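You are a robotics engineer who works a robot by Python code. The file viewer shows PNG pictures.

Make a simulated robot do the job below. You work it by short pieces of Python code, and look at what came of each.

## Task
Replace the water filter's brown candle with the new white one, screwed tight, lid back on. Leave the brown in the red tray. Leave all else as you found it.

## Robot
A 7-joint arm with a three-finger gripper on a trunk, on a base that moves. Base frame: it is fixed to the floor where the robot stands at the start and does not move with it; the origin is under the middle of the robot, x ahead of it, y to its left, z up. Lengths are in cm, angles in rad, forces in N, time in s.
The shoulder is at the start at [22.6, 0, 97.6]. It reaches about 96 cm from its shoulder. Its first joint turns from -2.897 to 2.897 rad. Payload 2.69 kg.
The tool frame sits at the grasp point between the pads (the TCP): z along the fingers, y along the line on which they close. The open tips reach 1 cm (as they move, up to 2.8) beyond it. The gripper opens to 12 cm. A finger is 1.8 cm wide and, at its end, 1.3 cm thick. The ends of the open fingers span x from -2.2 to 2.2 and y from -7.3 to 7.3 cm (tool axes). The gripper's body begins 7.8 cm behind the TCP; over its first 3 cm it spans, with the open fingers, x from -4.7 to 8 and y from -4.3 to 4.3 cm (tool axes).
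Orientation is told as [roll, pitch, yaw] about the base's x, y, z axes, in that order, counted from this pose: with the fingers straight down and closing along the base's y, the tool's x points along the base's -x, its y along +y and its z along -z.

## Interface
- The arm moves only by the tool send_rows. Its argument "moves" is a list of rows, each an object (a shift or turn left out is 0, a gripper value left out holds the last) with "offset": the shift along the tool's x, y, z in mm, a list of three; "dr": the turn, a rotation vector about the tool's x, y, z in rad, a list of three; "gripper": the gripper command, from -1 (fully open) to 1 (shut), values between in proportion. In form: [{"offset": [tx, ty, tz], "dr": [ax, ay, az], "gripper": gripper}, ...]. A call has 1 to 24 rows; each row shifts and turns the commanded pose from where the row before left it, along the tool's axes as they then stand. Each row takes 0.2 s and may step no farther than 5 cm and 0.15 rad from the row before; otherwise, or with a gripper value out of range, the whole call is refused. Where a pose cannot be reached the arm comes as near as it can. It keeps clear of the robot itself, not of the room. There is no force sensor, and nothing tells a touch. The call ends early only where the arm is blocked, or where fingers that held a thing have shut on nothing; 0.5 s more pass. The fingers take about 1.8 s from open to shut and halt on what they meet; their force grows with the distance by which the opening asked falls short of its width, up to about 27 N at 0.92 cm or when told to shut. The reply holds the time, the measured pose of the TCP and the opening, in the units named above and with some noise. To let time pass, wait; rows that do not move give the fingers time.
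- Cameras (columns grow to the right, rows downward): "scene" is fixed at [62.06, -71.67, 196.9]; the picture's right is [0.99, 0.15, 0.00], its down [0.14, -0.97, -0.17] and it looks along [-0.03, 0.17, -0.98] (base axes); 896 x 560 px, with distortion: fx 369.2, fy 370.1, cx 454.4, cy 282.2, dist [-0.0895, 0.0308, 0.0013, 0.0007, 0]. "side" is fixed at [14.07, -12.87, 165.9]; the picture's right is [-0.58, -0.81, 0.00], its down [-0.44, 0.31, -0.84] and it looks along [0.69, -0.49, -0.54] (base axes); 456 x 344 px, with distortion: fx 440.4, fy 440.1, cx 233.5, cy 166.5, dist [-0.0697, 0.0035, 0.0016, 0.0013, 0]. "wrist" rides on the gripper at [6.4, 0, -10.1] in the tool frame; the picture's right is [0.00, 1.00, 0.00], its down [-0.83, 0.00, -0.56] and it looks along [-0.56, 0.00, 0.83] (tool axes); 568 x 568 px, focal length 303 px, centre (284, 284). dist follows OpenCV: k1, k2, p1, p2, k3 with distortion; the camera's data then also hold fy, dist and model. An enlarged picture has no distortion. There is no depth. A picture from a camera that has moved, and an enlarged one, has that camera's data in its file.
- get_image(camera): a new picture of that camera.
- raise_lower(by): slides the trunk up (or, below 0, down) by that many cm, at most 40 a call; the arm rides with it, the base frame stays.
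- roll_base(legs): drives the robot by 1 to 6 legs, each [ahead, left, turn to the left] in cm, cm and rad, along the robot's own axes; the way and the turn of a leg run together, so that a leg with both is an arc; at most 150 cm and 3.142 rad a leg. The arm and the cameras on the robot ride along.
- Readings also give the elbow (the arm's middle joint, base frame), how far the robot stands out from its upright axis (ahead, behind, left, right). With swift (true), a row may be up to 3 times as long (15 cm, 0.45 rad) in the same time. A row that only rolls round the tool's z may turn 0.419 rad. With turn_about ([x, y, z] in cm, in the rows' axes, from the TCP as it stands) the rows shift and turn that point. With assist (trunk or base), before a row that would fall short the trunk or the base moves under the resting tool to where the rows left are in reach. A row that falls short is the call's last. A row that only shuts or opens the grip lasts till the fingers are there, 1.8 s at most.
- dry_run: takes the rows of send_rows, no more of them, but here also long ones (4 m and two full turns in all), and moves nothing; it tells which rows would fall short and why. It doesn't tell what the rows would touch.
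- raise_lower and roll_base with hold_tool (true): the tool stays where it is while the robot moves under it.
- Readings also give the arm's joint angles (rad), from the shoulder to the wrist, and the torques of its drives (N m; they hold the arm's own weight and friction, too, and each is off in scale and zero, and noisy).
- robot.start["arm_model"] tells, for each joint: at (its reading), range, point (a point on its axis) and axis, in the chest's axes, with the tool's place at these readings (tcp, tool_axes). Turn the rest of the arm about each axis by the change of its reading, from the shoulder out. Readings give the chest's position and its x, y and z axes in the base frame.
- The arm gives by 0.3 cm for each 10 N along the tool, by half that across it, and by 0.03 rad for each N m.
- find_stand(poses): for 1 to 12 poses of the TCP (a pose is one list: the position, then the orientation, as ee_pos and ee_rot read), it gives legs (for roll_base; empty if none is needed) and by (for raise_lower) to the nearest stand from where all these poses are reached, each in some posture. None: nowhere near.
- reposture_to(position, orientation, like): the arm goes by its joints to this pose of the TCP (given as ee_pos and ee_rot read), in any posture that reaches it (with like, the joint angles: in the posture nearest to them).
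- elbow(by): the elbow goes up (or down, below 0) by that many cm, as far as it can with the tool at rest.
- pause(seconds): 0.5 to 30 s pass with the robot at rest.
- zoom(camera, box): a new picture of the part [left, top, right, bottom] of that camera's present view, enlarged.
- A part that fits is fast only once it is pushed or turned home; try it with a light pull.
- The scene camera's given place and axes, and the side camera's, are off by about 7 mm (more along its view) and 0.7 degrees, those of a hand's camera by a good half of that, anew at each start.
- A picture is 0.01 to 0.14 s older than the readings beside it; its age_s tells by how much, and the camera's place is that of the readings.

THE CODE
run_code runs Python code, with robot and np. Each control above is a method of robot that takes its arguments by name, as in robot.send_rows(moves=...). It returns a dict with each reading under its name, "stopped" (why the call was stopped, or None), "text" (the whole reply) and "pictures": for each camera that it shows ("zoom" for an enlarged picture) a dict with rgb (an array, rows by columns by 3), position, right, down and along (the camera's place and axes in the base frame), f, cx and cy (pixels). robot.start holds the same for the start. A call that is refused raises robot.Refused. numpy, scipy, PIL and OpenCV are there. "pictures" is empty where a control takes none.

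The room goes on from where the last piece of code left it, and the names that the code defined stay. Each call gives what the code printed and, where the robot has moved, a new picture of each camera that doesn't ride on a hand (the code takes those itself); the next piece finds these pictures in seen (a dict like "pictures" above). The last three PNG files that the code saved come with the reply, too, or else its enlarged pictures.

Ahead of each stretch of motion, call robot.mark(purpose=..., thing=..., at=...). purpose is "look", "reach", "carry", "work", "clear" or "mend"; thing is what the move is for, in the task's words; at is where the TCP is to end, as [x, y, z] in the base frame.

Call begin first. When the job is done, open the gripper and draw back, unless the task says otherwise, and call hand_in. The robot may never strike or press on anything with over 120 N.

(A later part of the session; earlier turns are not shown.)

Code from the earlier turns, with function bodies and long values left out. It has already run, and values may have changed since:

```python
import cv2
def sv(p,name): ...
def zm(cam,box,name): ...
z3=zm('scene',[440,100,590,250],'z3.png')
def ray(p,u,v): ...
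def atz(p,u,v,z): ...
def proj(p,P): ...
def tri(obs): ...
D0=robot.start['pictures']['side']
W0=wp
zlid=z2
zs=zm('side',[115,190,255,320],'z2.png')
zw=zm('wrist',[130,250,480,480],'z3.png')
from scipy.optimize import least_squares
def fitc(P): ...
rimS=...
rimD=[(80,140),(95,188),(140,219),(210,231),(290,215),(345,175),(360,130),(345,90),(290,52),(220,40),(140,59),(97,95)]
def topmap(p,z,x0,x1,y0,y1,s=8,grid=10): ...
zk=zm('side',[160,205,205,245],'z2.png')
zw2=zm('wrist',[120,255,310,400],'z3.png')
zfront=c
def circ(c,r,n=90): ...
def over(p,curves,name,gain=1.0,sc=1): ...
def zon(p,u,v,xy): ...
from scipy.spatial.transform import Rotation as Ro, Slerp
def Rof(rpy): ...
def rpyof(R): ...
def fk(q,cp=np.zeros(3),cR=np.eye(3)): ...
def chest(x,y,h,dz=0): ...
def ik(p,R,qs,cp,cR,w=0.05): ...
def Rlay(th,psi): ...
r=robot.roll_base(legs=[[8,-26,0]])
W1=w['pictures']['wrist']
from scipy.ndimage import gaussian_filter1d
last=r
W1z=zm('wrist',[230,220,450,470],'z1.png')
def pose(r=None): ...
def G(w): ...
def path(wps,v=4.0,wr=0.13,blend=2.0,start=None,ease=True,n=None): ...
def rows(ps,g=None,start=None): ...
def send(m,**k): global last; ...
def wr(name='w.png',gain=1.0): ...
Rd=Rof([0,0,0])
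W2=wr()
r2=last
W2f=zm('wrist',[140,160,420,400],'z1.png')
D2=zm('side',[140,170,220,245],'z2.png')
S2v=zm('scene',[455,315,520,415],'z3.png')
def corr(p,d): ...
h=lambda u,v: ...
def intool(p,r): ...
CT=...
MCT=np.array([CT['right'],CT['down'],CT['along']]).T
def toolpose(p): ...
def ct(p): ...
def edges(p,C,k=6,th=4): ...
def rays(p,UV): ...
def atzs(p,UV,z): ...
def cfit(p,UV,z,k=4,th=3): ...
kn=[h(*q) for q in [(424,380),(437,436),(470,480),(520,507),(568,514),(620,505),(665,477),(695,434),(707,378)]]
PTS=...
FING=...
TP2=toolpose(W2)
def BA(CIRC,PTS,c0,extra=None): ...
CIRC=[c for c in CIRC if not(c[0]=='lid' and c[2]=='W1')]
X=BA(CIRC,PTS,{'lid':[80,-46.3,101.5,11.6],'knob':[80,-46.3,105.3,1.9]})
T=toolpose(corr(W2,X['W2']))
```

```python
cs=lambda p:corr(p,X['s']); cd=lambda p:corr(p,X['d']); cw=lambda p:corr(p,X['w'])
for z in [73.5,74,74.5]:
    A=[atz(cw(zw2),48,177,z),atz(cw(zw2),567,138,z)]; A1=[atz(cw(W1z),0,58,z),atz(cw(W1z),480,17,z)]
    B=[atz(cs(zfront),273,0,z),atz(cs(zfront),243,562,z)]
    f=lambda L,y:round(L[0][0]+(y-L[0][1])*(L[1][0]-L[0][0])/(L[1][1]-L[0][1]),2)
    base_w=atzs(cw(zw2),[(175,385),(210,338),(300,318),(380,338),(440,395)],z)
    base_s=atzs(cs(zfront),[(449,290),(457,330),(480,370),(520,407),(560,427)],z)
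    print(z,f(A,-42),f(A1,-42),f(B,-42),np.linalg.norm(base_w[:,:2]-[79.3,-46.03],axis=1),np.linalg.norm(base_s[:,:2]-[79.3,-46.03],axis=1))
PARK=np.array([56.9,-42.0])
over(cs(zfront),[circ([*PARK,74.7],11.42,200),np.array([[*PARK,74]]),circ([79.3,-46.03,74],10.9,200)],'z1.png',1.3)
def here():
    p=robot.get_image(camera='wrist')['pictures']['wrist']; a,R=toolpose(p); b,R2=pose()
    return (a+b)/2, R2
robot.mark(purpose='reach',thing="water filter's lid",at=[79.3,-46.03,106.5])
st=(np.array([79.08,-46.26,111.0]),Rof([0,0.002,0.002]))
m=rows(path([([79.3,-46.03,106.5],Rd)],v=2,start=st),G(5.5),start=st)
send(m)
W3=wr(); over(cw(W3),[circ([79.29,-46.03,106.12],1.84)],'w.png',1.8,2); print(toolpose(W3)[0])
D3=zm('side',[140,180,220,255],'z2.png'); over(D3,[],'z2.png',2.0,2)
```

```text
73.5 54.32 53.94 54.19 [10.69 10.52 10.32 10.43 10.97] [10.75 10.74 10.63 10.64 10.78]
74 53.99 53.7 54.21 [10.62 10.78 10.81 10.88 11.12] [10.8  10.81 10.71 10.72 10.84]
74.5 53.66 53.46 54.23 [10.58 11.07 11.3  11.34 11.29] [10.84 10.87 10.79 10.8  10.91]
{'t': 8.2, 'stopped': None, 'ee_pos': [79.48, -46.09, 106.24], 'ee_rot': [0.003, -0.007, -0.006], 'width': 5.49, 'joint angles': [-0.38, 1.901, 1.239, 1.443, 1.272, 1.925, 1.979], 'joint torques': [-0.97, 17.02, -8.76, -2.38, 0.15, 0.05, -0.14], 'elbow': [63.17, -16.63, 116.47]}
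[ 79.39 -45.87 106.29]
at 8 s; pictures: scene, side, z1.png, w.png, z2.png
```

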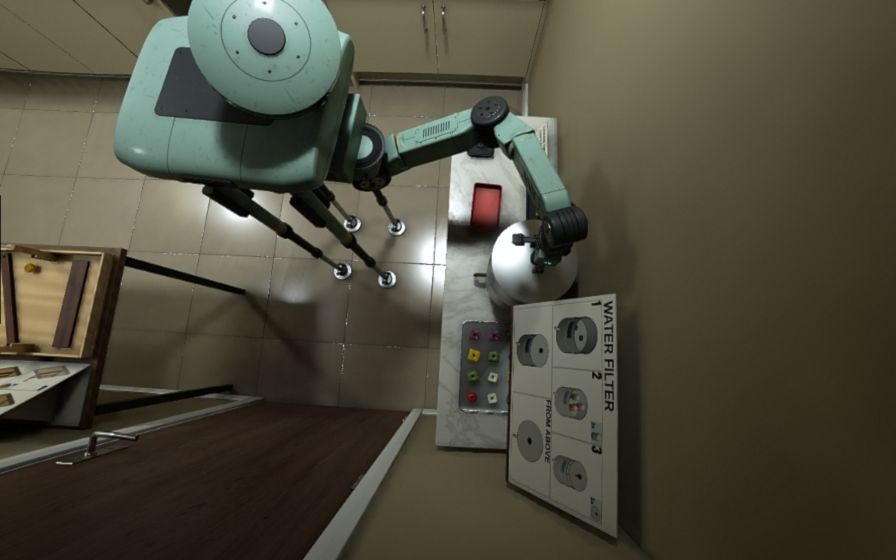

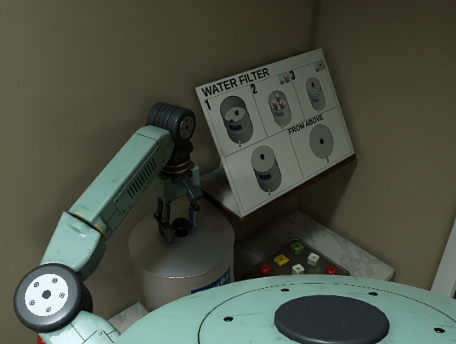

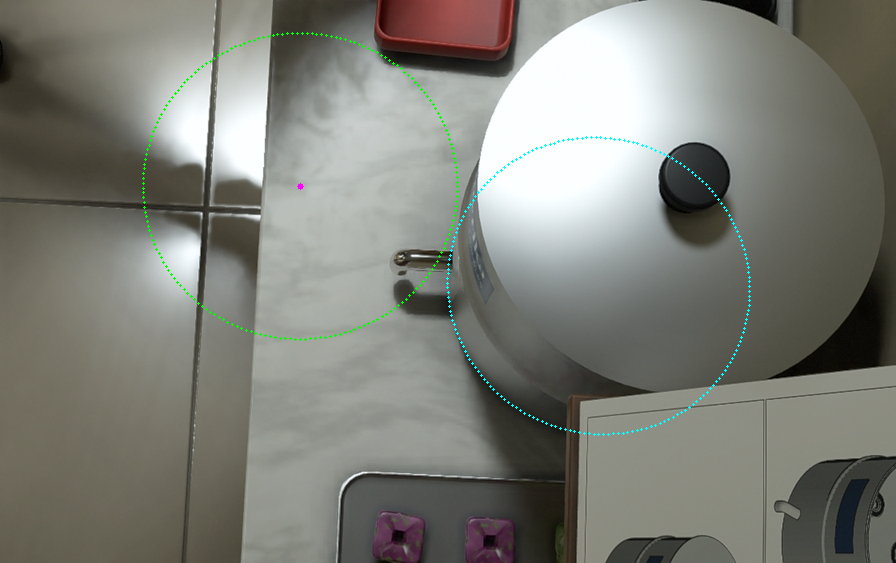

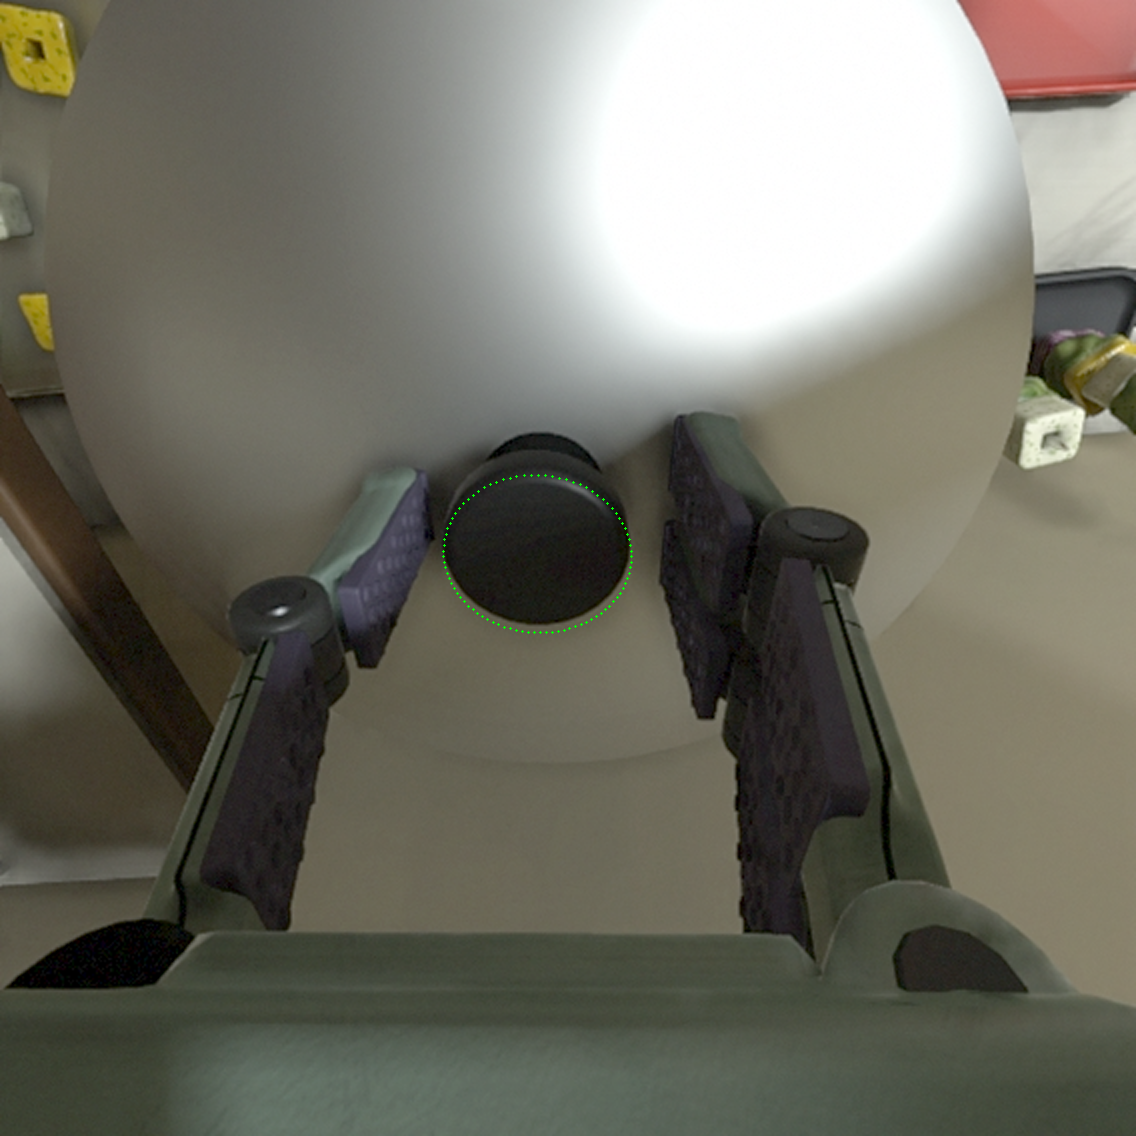

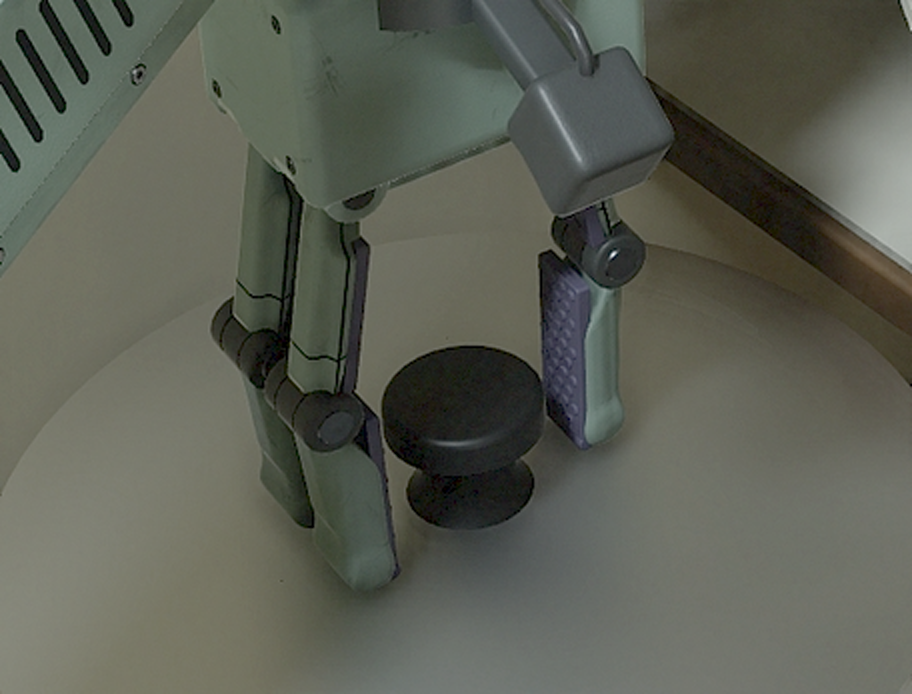

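```python
def shift(d,g=None,R=None):
    R=pose()[1] if R is None else R; o={'offset':(R.T@np.array(d,float)*10).tolist()}
    if g is not None: o['gripper']=g
    return o
send([shift([-0.15,-0.15,0.05],G(4.4)),{'gripper':1}])
rgl=last; W4=wr('w0.png',1.8); print(toolpose(W4)[0])
robot.mark(purpose='carry',thing="water filter's lid",at=[56.9,-42.1,79])
send([shift([0,0,0.5]),shift([0,0,1]),shift([0,0,1.5]),shift([-0.5,0.3,1.0])])
W5=wr('w.png',1.8); print(toolpose(W5)[0])
D5=zm('side',[115,170,255,300],'z2.png'); over(D5,[],'z2.png',2.0,2)
```

```text
{'t': 9.4, 'stopped': None, 'ee_pos': [79.12, -46.04, 106.17], 'ee_rot': [0.003, -0.007, -0.004], 'width': 3.65, 'joint angles': [-0.38, 1.902, 1.237, 1.45, 1.269, 1.925, 1.97], 'joint torques': [-1.22, 16.9, -8.68, -2.44, 0.22, 0.02, -0.1], 'elbow': [63.17, -16.63, 116.47]}
[ 79.09 -46.02 106.37]
{'t': 10.6, 'stopped': None, 'ee_pos': [78.71, -45.83, 110.19], 'ee_rot': [0.001, -0.007, -0.004], 'width': 3.65, 'joint angles': [-0.365, 1.96, 1.201, 1.382, 1.234, 1.981, 1.988], 'joint torques': [-1.14, 17.51, -9.38, -2.95, 0.16, 0.09, -0.07], 'elbow': [62.2, -17.4, 118.38]}
[ 78.7  -45.77 110.41]
at 11 s; pictures: scene, side, w0.png, w.png, z2.png
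```

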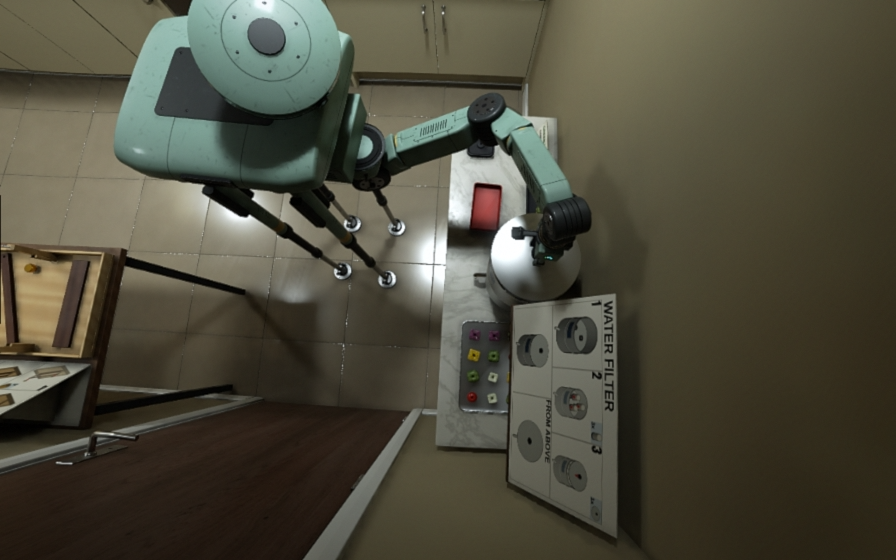

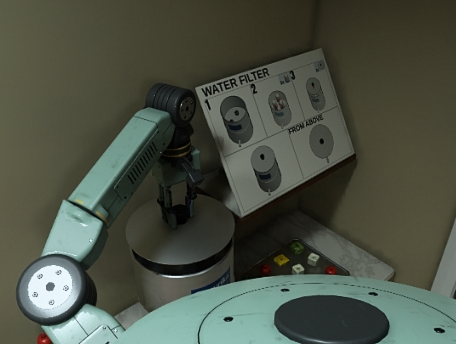

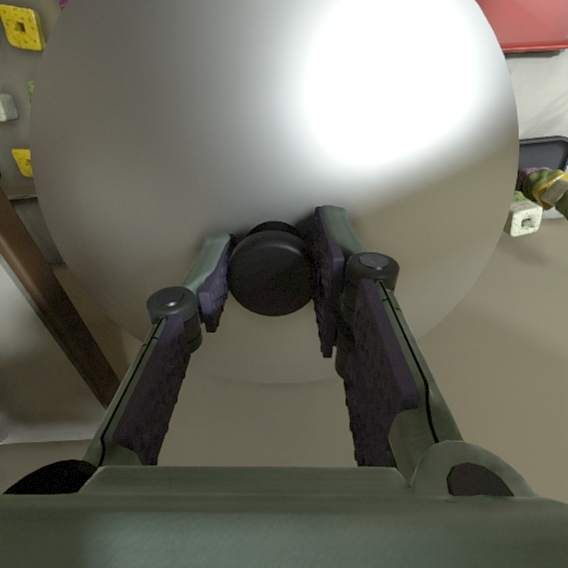

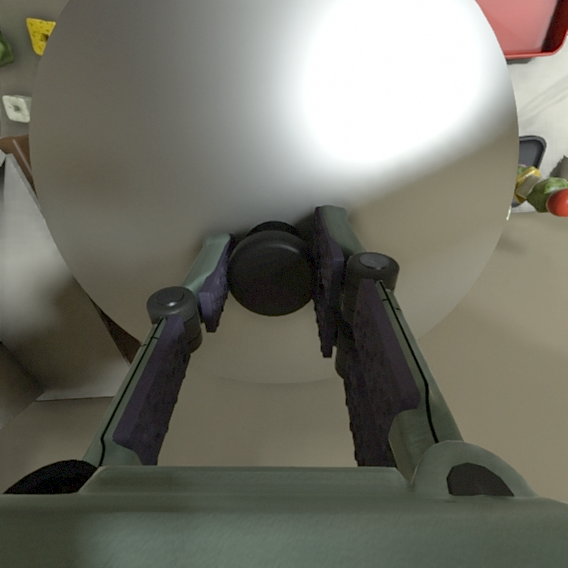

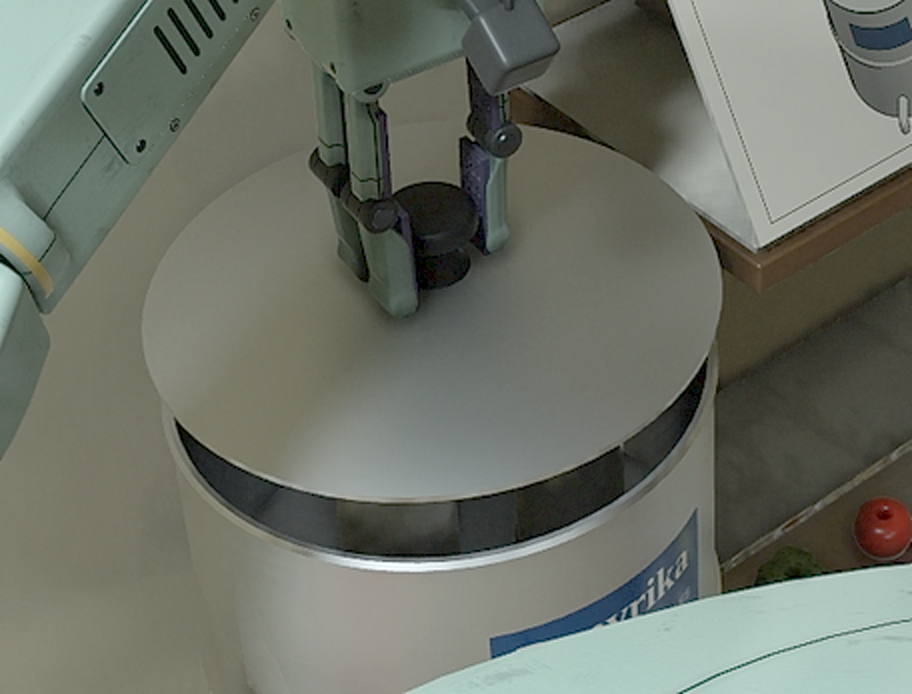

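```python
print(zon(cw(zw2),264,299,[64.2,-47.0]),zon(cw(W1z),267,147,[64.2,-47.4]))
Rc=Rof([0.001,-0.005,-0.003])
st=(np.array([78.7,-45.8,110.3]),Rc)
ps=path([([66,-45.6,110.5],Rc),([52.0,-48,109.5],Rc),([52.0,-48,85],Rc)],v=3.8,blend=2.5,start=st)
print(np.array([p for p,_ in ps]))
m=rows(ps,start=st)
print(robot.dry_run(moves=m+rows([(np.array([52,-48,79.8]),Rc),(np.array([56.8,-42.2,79.8]),Rc),(np.array([56.8,-42.2,78.5]),Rc)],start=ps[-1]))['text'])
```

```text
[ 64.22 -46.94  76.58] [ 64.09 -47.04  76.82]
[[ 76.68 -45.77 110.33]
 [ 73.01 -45.71 110.39]
 [ 69.33 -45.67 110.44]
 [ 65.68 -45.81 110.4 ]
 [ 62.05 -46.29 110.21]
 [ 58.44 -46.9  109.96]
 [ 54.98 -47.49 109.56]
 [ 52.64 -47.89 108.1 ]
 [ 52.04 -47.99 104.99]
 [ 52.   -48.   101.35]
 [ 52.   -48.    97.68]
 [ 52.   -48.    94.  ]
 [ 52.   -48.    90.33]
 [ 52.   -48.    86.65]
 [ 52.   -48.    85.  ]]
every row is in reach
at 11 s; pictures: scene, side
```

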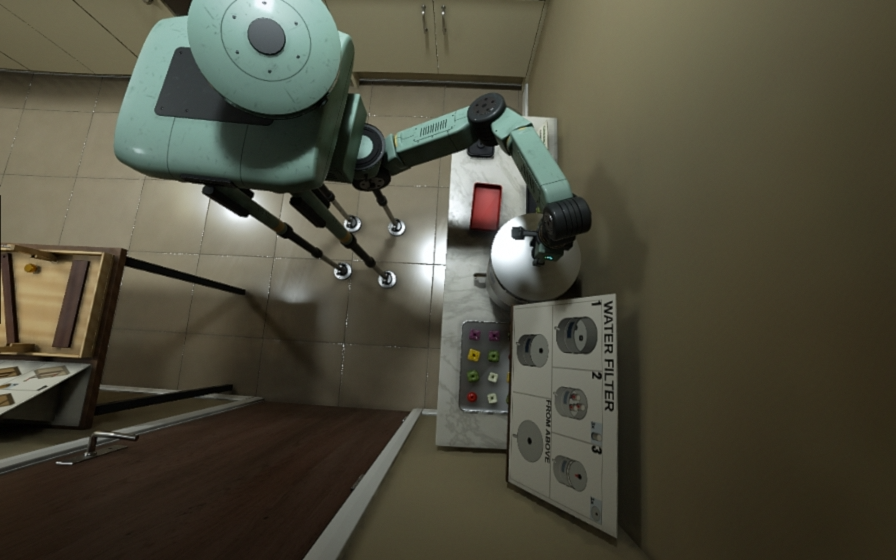

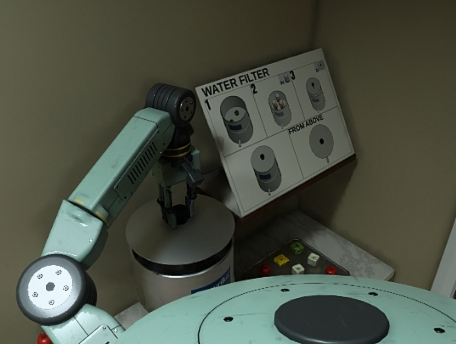

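```python
send(m)
W6=wr('w.png',1.8); print(toolpose(W6)[0])
S6=zm('scene',[385,220,515,330],'z1.png')
S6i=zm('scene',[485,215,585,310],'z2.png'); over(S6i,[],'z2.png',1.8)
```

```text
{'t': 14.2, 'stopped': None, 'ee_pos': [51.85, -48.02, 84.92], 'ee_rot': [0.001, -0.007, -0.004], 'width': 3.65, 'joint angles': [-0.445, 1.773, 1.466, 2.459, 1.367, 1.485, 1.134], 'joint torques': [-1.08, 11.51, -8.54, -2.41, 0.12, 0.14, -0.1], 'elbow': [63.68, -14.26, 110.88]}
[ 51.83 -47.87  85.08]
at 14 s; pictures: scene, side, w.png, z1.png, z2.png
```

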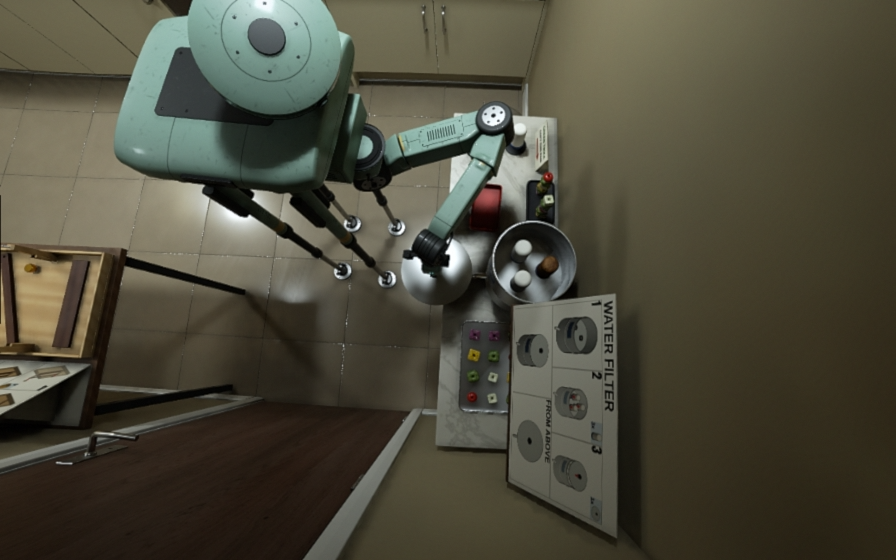

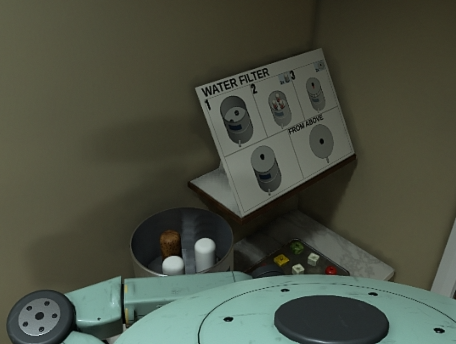

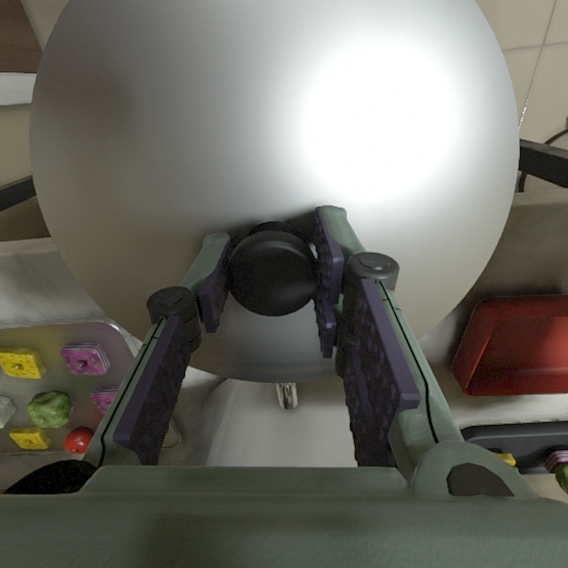

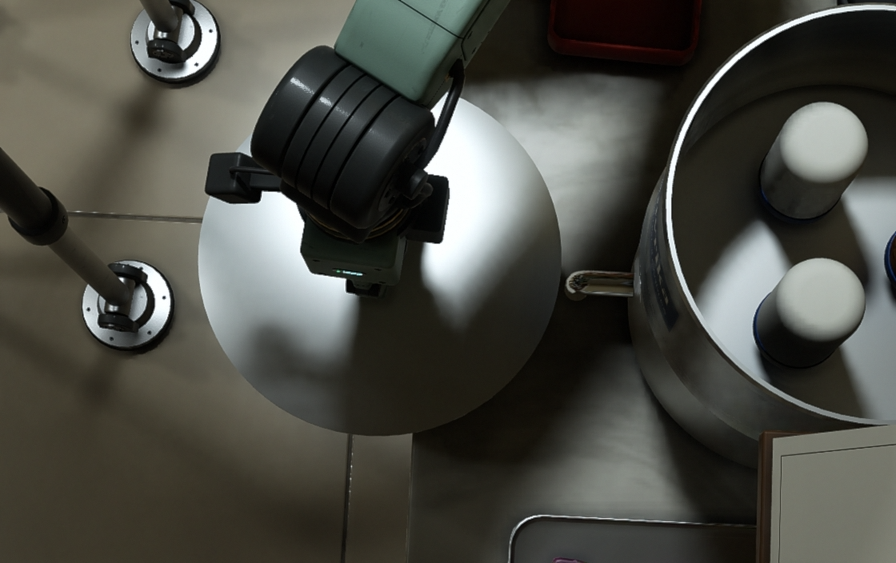

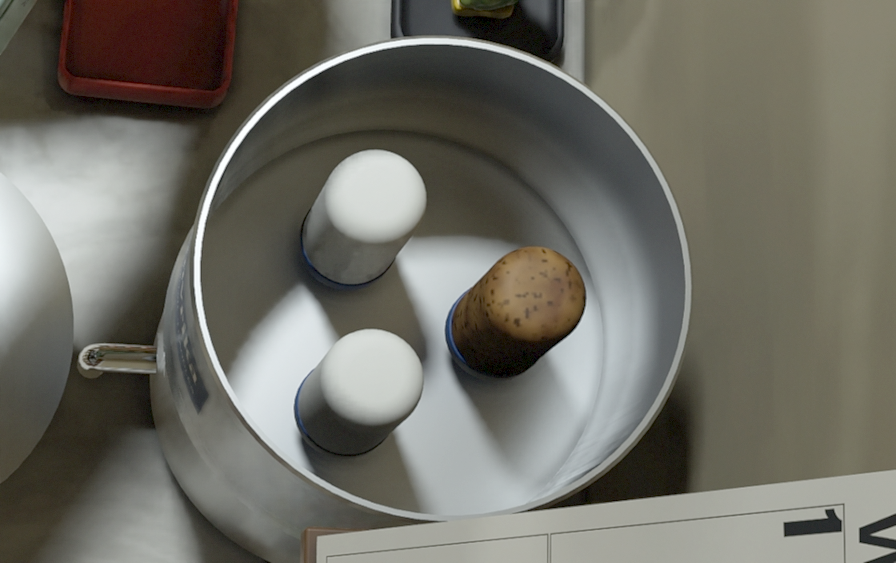

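```python
r6=last
D6=zm('side',[125,200,240,290],'z3.png'); over(D6,[],'z3.png',1.8,2)
for z in [80.4,80.85,81.3]:
    c_,r_,s_,E=cfit(cs(S6),[(198,255),(230,360),(380,435),(500,390),(561,260),(520,140)],z); print(z,c_,r_,s_)
E6=E
# lid in tool frame
def lid_in_tool(p,r=11.42,UV=[(30,150),(70,0),(478,0),(519,140),(280,383),(90,285),(480,265)]):
    q=cw(p); T=toolpose(p); E=cfit(q,UV,T[0][2]-4.2)[3]; qq=cw(ct(p)); d=rays(qq,E); o=qq['position']
    def f(x):
        n=np.array([x[3],x[4],1]); t=((x[:3]-o)@n)/(d@n); return np.linalg.norm(o+d*t[:,None]-x[:3],axis=1)-r
    s=least_squares(f,[0,0,4.2,0,0]); return np.round(s.x,3).tolist(),np.std(s.fun)
for p in (W4,W5,W6): print(lid_in_tool(p))
Wl=zm('wrist',[0,200,130,330],'z1.png'); Wr=zm('wrist',[438,160,568,290],'z2.png'); over(Wl,[],'z1.png',2); over(Wr,[],'z2.png',2.5)
```

```text
80.4 [ 52.23 -47.7 ] 11.466547696963373 3.716398835797033e-13
80.85 [ 52.27 -47.79] 11.422139162603312 3.7356064645582844e-13
81.3 [ 52.3  -47.89] 11.377730628243627 3.335867975915667e-13
([-0.069, 0.015, 4.329, 0.005, -0.003], np.float64(0.005659101595310241))
([-0.072, 0.013, 4.329, 0.005, -0.003], np.float64(0.007695375433430423))
([-0.109, -0.012, 4.313, 0.008, 0.001], np.float64(0.008747137930410083))
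at 14 s; pictures: z3.png, z1.png, z2.png
```

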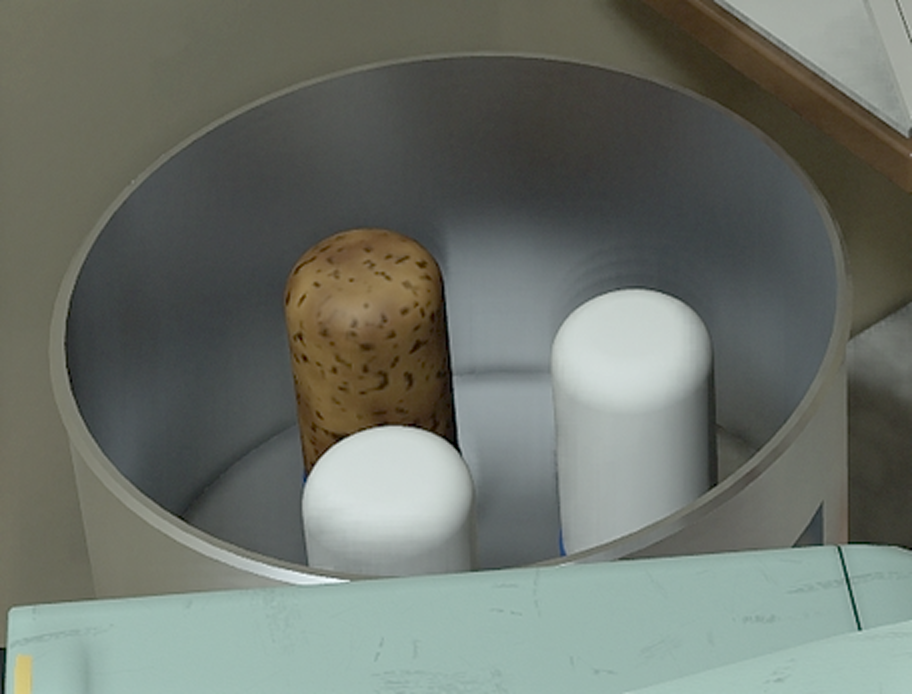

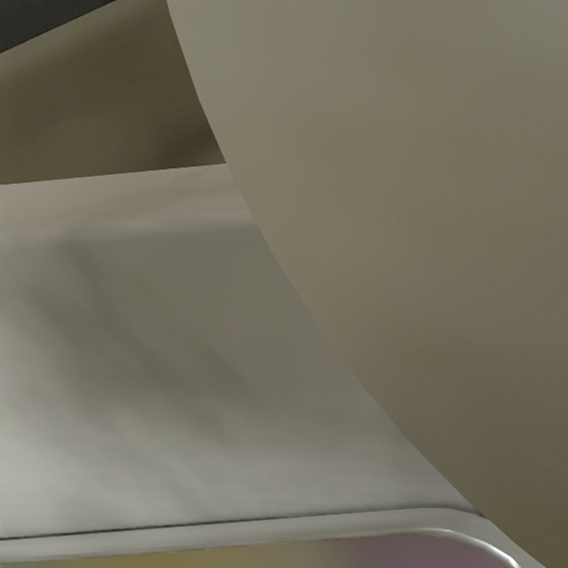

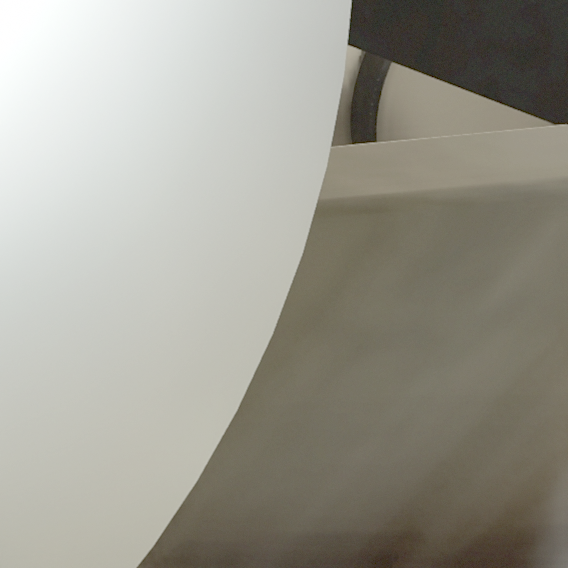

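```python
st=(np.array([51.84,-47.95,85.0]),pose()[1]); Rc=st[1]
ps=path([([51.84,-47.95,79.9],Rc),([51.84+4.6,-47.95+5.15,79.85],Rc)],v=1.6,blend=0.4,start=st)
print(np.array([p for p,_ in ps]))
ps=[(np.array(p),Rc) for p in [[51.84,-47.95,83.6],[51.84,-47.95,81.6],[51.84,-47.9,80.3],[51.95,-47.4,79.9],[52.6,-46.2,79.85],[53.8,-44.8,79.85],[55.1,-43.7,79.85],[56.05,-43.05,79.8],[56.44,-42.8,79.65]]]
send(rows(ps,start=st))
W7=wr('w.png',1.8); print(toolpose(W7)[0],lid_in_tool(W7))
S7=zm('scene',[400,215,510,305],'z1.png'); over(S7,[],'z1.png',2)
```

```text
[[ 51.84 -47.95  84.17]
 [ 51.84 -47.95  82.67]
 [ 51.84 -47.95  81.17]
 [ 52.04 -47.73  79.97]
 [ 52.99 -46.66  79.89]
 [ 53.99 -45.54  79.88]
 [ 54.99 -44.42  79.87]
 [ 55.99 -43.3   79.85]
 [ 56.44 -42.8   79.85]]
{'t': 16.3, 'stopped': None, 'ee_pos': [56.6, -42.99, 79.7], 'ee_rot': [0.003, -0.004, -0.003], 'width': 3.65, 'joint angles': [-0.642, 1.723, 1.632, 2.459, 1.527, 1.419, 1.339], 'joint torques': [-1.14, 11.26, -8.44, -0.64, 0.24, 0.01, -0.01], 'elbow': [61.69, -7.4, 108.68]}
[ 56.47 -42.89  79.81] ([-0.094, -0.003, 4.321, 0.006, -0.0], np.float64(0.011433025924249753))
at 16 s; pictures: scene, side, w.png, z1.png
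```

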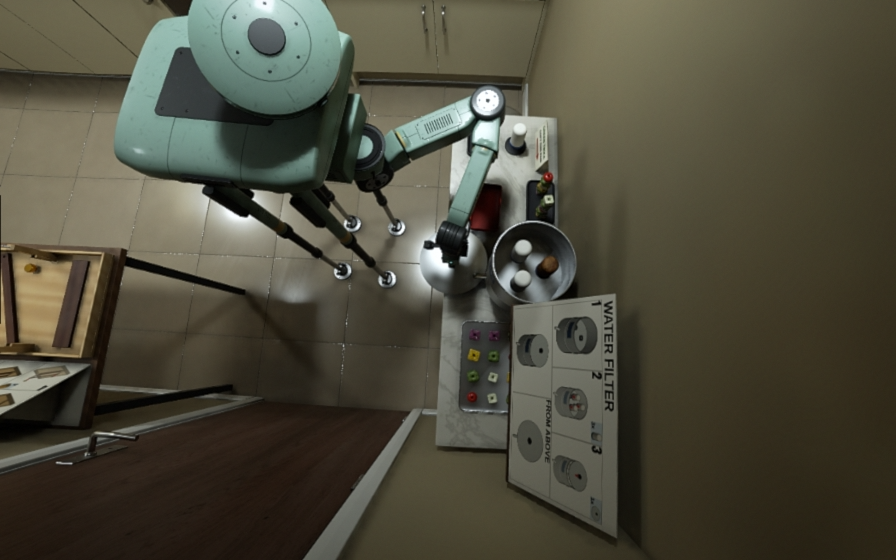

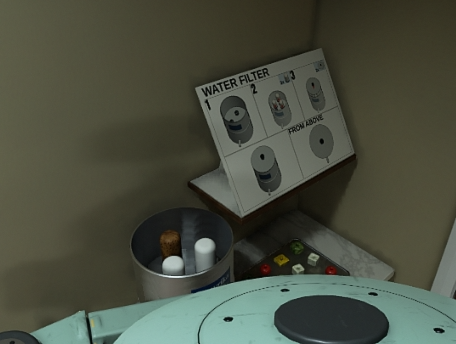

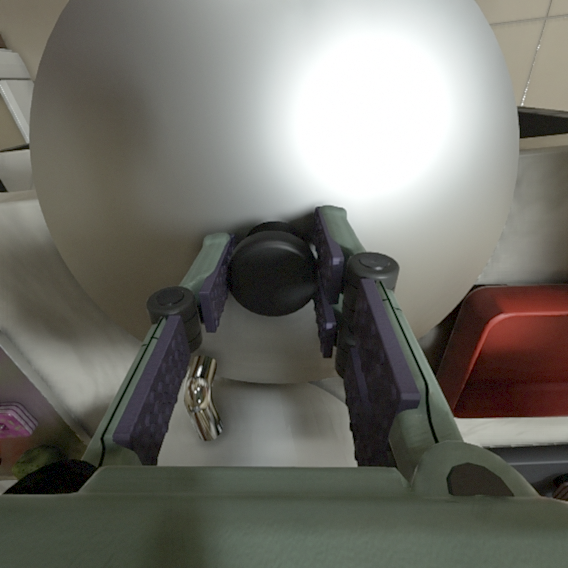

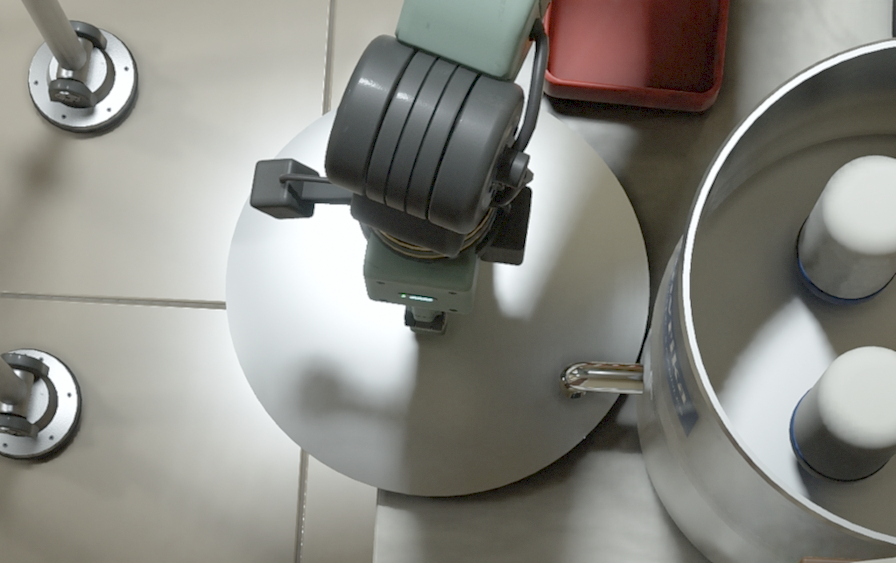

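```python
send([shift([0.02,0.25,-0.4]),shift([0,0,-0.25])])
W8=wr('w.png',1.8); print(toolpose(W8)[0],lid_in_tool(W8))
Wl=zm('wrist',[0,130,140,330],'z1.png'); over(Wl,[],'z1.png',2)
Wr=zm('wrist',[420,130,568,340],'z2.png'); over(Wr,[],'z2.png',2)
```

```text
{'t': 16.9, 'stopped': None, 'ee_pos': [56.51, -42.58, 79.03], 'ee_rot': [0.003, -0.004, -0.003], 'width': 3.65, 'joint angles': [-0.649, 1.717, 1.651, 2.464, 1.546, 1.412, 1.342], 'joint torques': [-0.9, 11.22, -8.14, -1.23, 0.1, -0.05, -0.03], 'elbow': [61.06, -7.18, 108.64]}
[ 56.43 -42.51  79.32] ([-0.09, 0.001, 4.327, 0.006, -0.001], np.float64(0.016832104565959825))
at 17 s; pictures: scene, side, w.png, z1.png, z2.png
```

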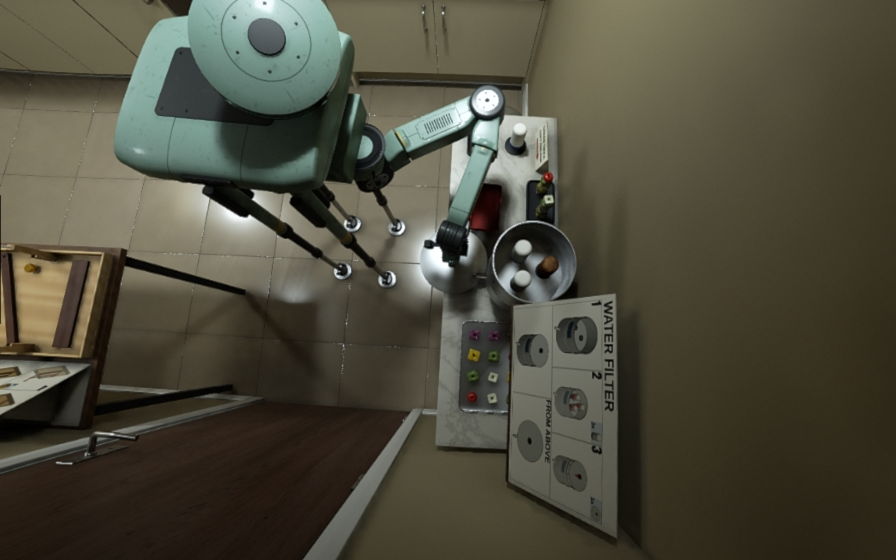

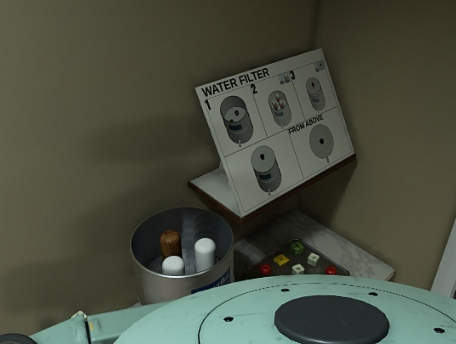

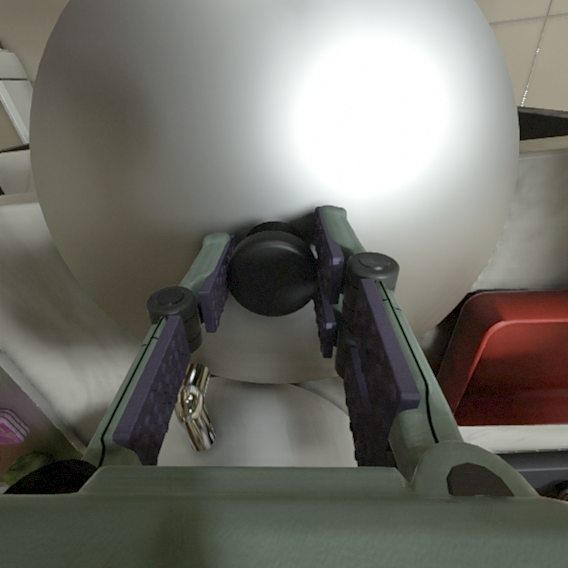

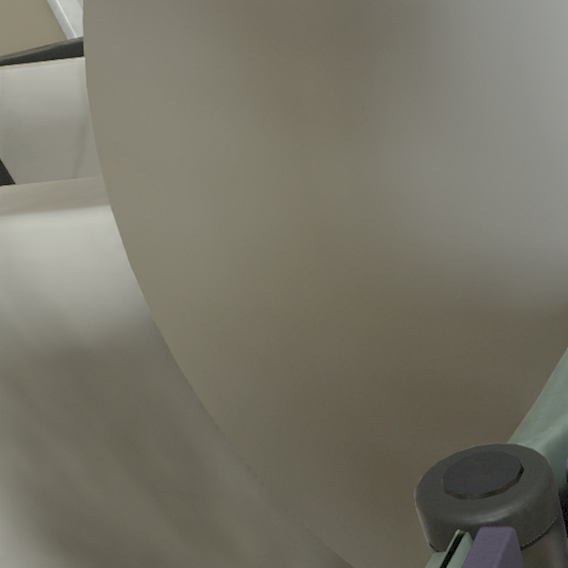

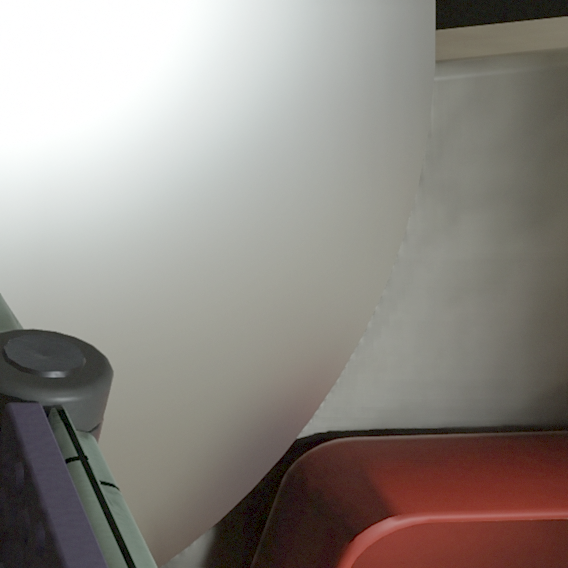

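```python
send([shift([0,0,-0.2]),shift([0,0,-0.2])])
W9=wr('w.png',1.8); print(toolpose(W9)[0],lid_in_tool(W9))
for z in (73.6,74.0): print(atz(cw(Wl),0,216,z),atz(cw(Wl),105,206,z),atz(cw(Wr),438,62,z),atz(cw(Wr),567,49,z))
```

```text
{'t': 17.5, 'stopped': None, 'ee_pos': [56.53, -42.6, 79.03], 'ee_rot': [0.001, -0.008, -0.004], 'width': 3.65, 'joint angles': [-0.648, 1.716, 1.653, 2.463, 1.55, 1.41, 1.34], 'joint torques': [-0.25, 10.0, -4.37, -1.08, 0.26, -0.13, -0.22], 'elbow': [61.37, -7.4, 108.61]}
[ 56.44 -42.53  79.32] ([-0.079, 0.006, 4.328, 0.007, -0.001], np.float64(0.014816405697107848))
[ 55.34 -57.01  73.6 ] [ 55.14 -54.98  73.6 ] [ 52.66 -30.75  73.6 ] [ 52.44 -28.57  73.6 ]
[ 55.19 -56.63  74.  ] [ 55.   -54.65  74.  ] [ 52.59 -31.04  74.  ] [ 52.37 -28.92  74.  ]
at 18 s; pictures: scene, side, w.png
```

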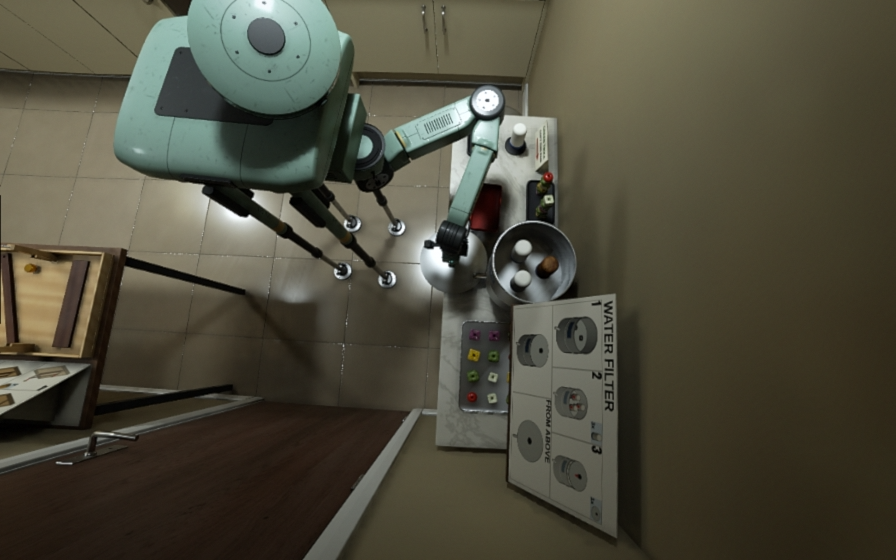

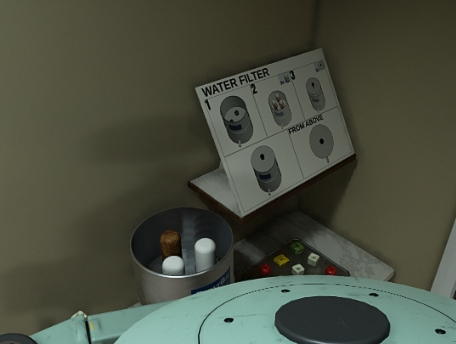

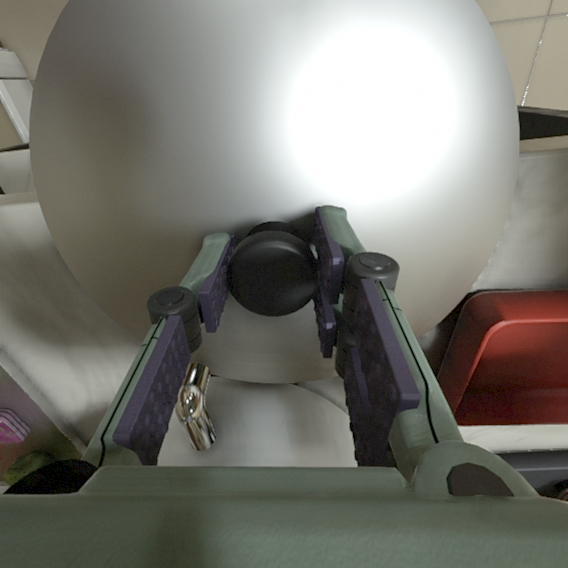

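```python
rpark=last; Wpark=W9
robot.mark(purpose='clear',thing="water filter's lid",at=[56.5,-42.6,85])
send([shift([0,0,0.35]),{'gripper':G(6.2)}])
W10=wr('w.png',1.8); print(toolpose(W10)[0],lid_in_tool(W10))
# candles from the fixed cameras
cb=tri([(cs(S6i),535,296),(cd(D6),*h(364,298))]); c1=tri([(cs(S6i),376,200),(cd(D6),*h(388,497))]); c2=tri([(cs(S6i),372,379),(cd(D6),*h(633,359))])
print(cb,c1,c2)
print('rim outer',cfit(cs(S6i),[(193,270),(270,98),(440,36),(620,115),(692,290),(620,460),(430,521),(270,455)],101.9,3)[:3])
print('rim inner',cfit(cs(S6i),[(202,270),(276,104),(440,43),(614,121),(685,290),(614,454),(430,513),(276,449)],101.9,3)[:3])
print('wall',atz(cs(z3),601,73,74),atz(cs(z3),601,470,74))
print('shelf',tri([(cs(zfront),569,396),(cd(zs),380,80)]),tri([(cs(zlid),850,417),(cd(D0),195,88)]))
print('floor',zon(cs(S6i),400,131,[79,-35.2]), 'collar',zon(cs(S6i),495,330,cb[0][:2]))
```

```text
{'t': 18.4, 'stopped': None, 'ee_pos': [56.57, -42.55, 79.01], 'ee_rot': [0.001, -0.004, -0.003], 'width': 6.15, 'joint angles': [-0.649, 1.714, 1.656, 2.463, 1.55, 1.408, 1.342], 'joint torques': [-1.08, 11.59, -7.58, -0.6, 0.13, 0.09, -0.03], 'elbow': [61.13, -7.51, 108.23]}
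[ 56.55 -42.56  79.06] ([-0.106, 0.016, 4.17, 0.006, 0.0], np.float64(0.014439306201231067))
(array([ 84.32, -45.49,  98.25]), [0.06, 0.06]) (array([ 76.48, -42.02,  98.43]), [0.03, 0.03]) (array([ 77.25, -50.53,  98.41]), [0.06, 0.06])
rim outer (array([ 79.3 , -46.03]), np.float64(11.122962797968755), np.float64(0.008676568041340387))
rim inner (array([ 79.31, -46.04]), np.float64(10.853846323295963), np.float64(0.009985247815736186))
wall [87.27 17.73 74.  ] [ 91.34 -24.27  74.  ]
shelf (array([ 74.28, -58.63, 104.1 ]), [0.07, 0.07]) (array([ 89.81, -57.47, 130.22]), [0.15, 0.15])
floor [ 78.79 -35.11  88.39] collar [ 84.28 -45.46  90.7 ]
at 18 s; pictures: scene, side, w.png
```

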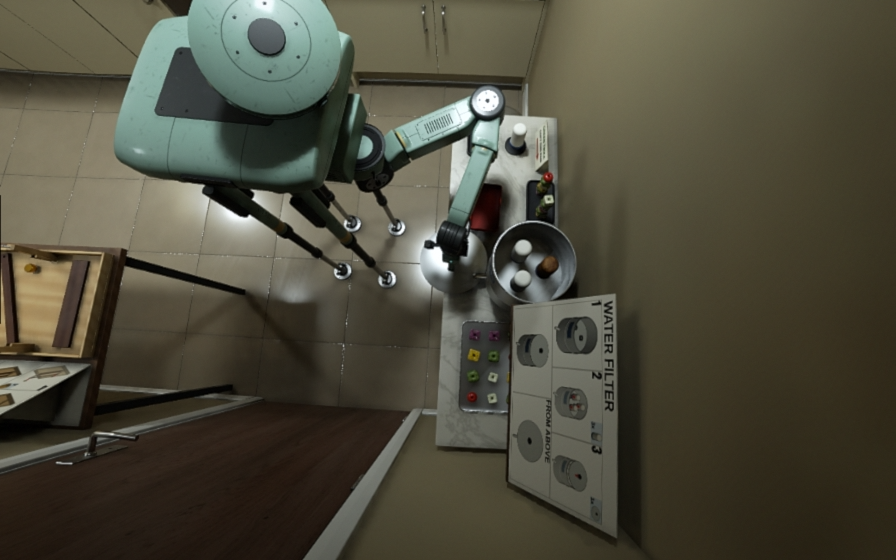

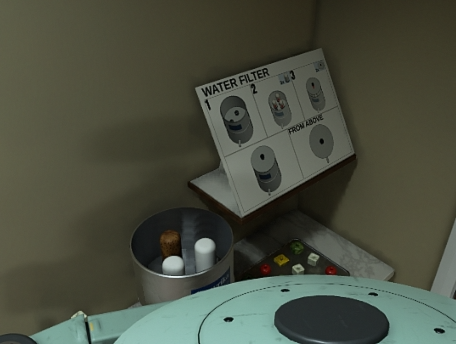

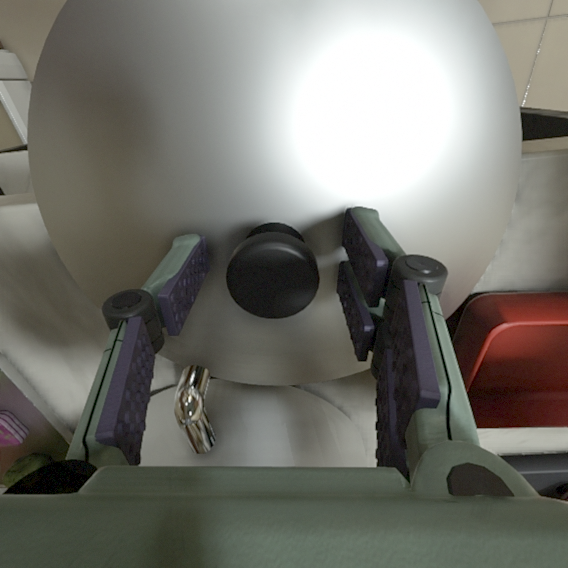

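```python
def atx(p,u,v,x):
    o,d=ray(p,u,v); return o+d*(x-o[0])/d[0]
q=cw(ct(W2)); print('knuckle',atx(q,*h(915,538),2.25),atx(q,*h(972,552),2.1),atx(q,*h(187,626),0.95),atx(q,*h(132,635),0.8))
# camera box
T7=toolpose(W7)[0]
for z in (11,12,13): print(atz(cs(S7),250,205,T7[2]+z)-T7,atz(cs(S7),256,163,T7[2]+z)-T7,atz(cs(S7),531,192,T7[2]+z)-T7,atz(cs(S7),524,262,T7[2]+z)-T7)
print('shelf back corner',tri([(cw(W2f),*h(74,1003)),(cd(D2),*h(528,108))]),tri([(cw(W2f),*h(95,950)),(cd(D2),*h(528,152))]))
print('shelf front corner',tri([(cw(W2),*h(62,253)),(cd(zs),380,80)]))
a=zm('scene',[505,55,575,125],'z1.png'); over(a,[],'z1.png',2)
b=zm('side',[165,160,235,215],'z2.png'); over(b,[],'z2.png',2.2,2)
```

```text
knuckle [ 2.25  5.29 -2.57] [ 2.1   6.07 -2.7 ] [ 0.95 -5.15 -2.92] [ 0.8  -6.   -2.94]
[-8.27 -0.93 11.  ] [-8.32  1.15 11.  ] [ 4.83  1.64 11.  ] [ 4.98 -1.8  11.  ]
[-8.14 -1.2  12.  ] [-8.19  0.87 12.  ] [ 4.84  1.35 12.  ] [ 4.99 -2.05 12.  ]
[-8.01 -1.46 13.  ] [-8.06  0.58 13.  ] [ 4.85  1.06 13.  ] [ 4.99 -2.31 13.  ]
shelf back corner (array([ 95.95, -57.4 , 102.83]), [0.0, 0.0]) (array([ 96.76, -57.79, 100.7 ]), [0.05, 0.05])
shelf front corner (array([ 74.38, -58.57, 104.03]), [0.05, 0.05])
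at 18 s; pictures: z1.png, z2.png
```

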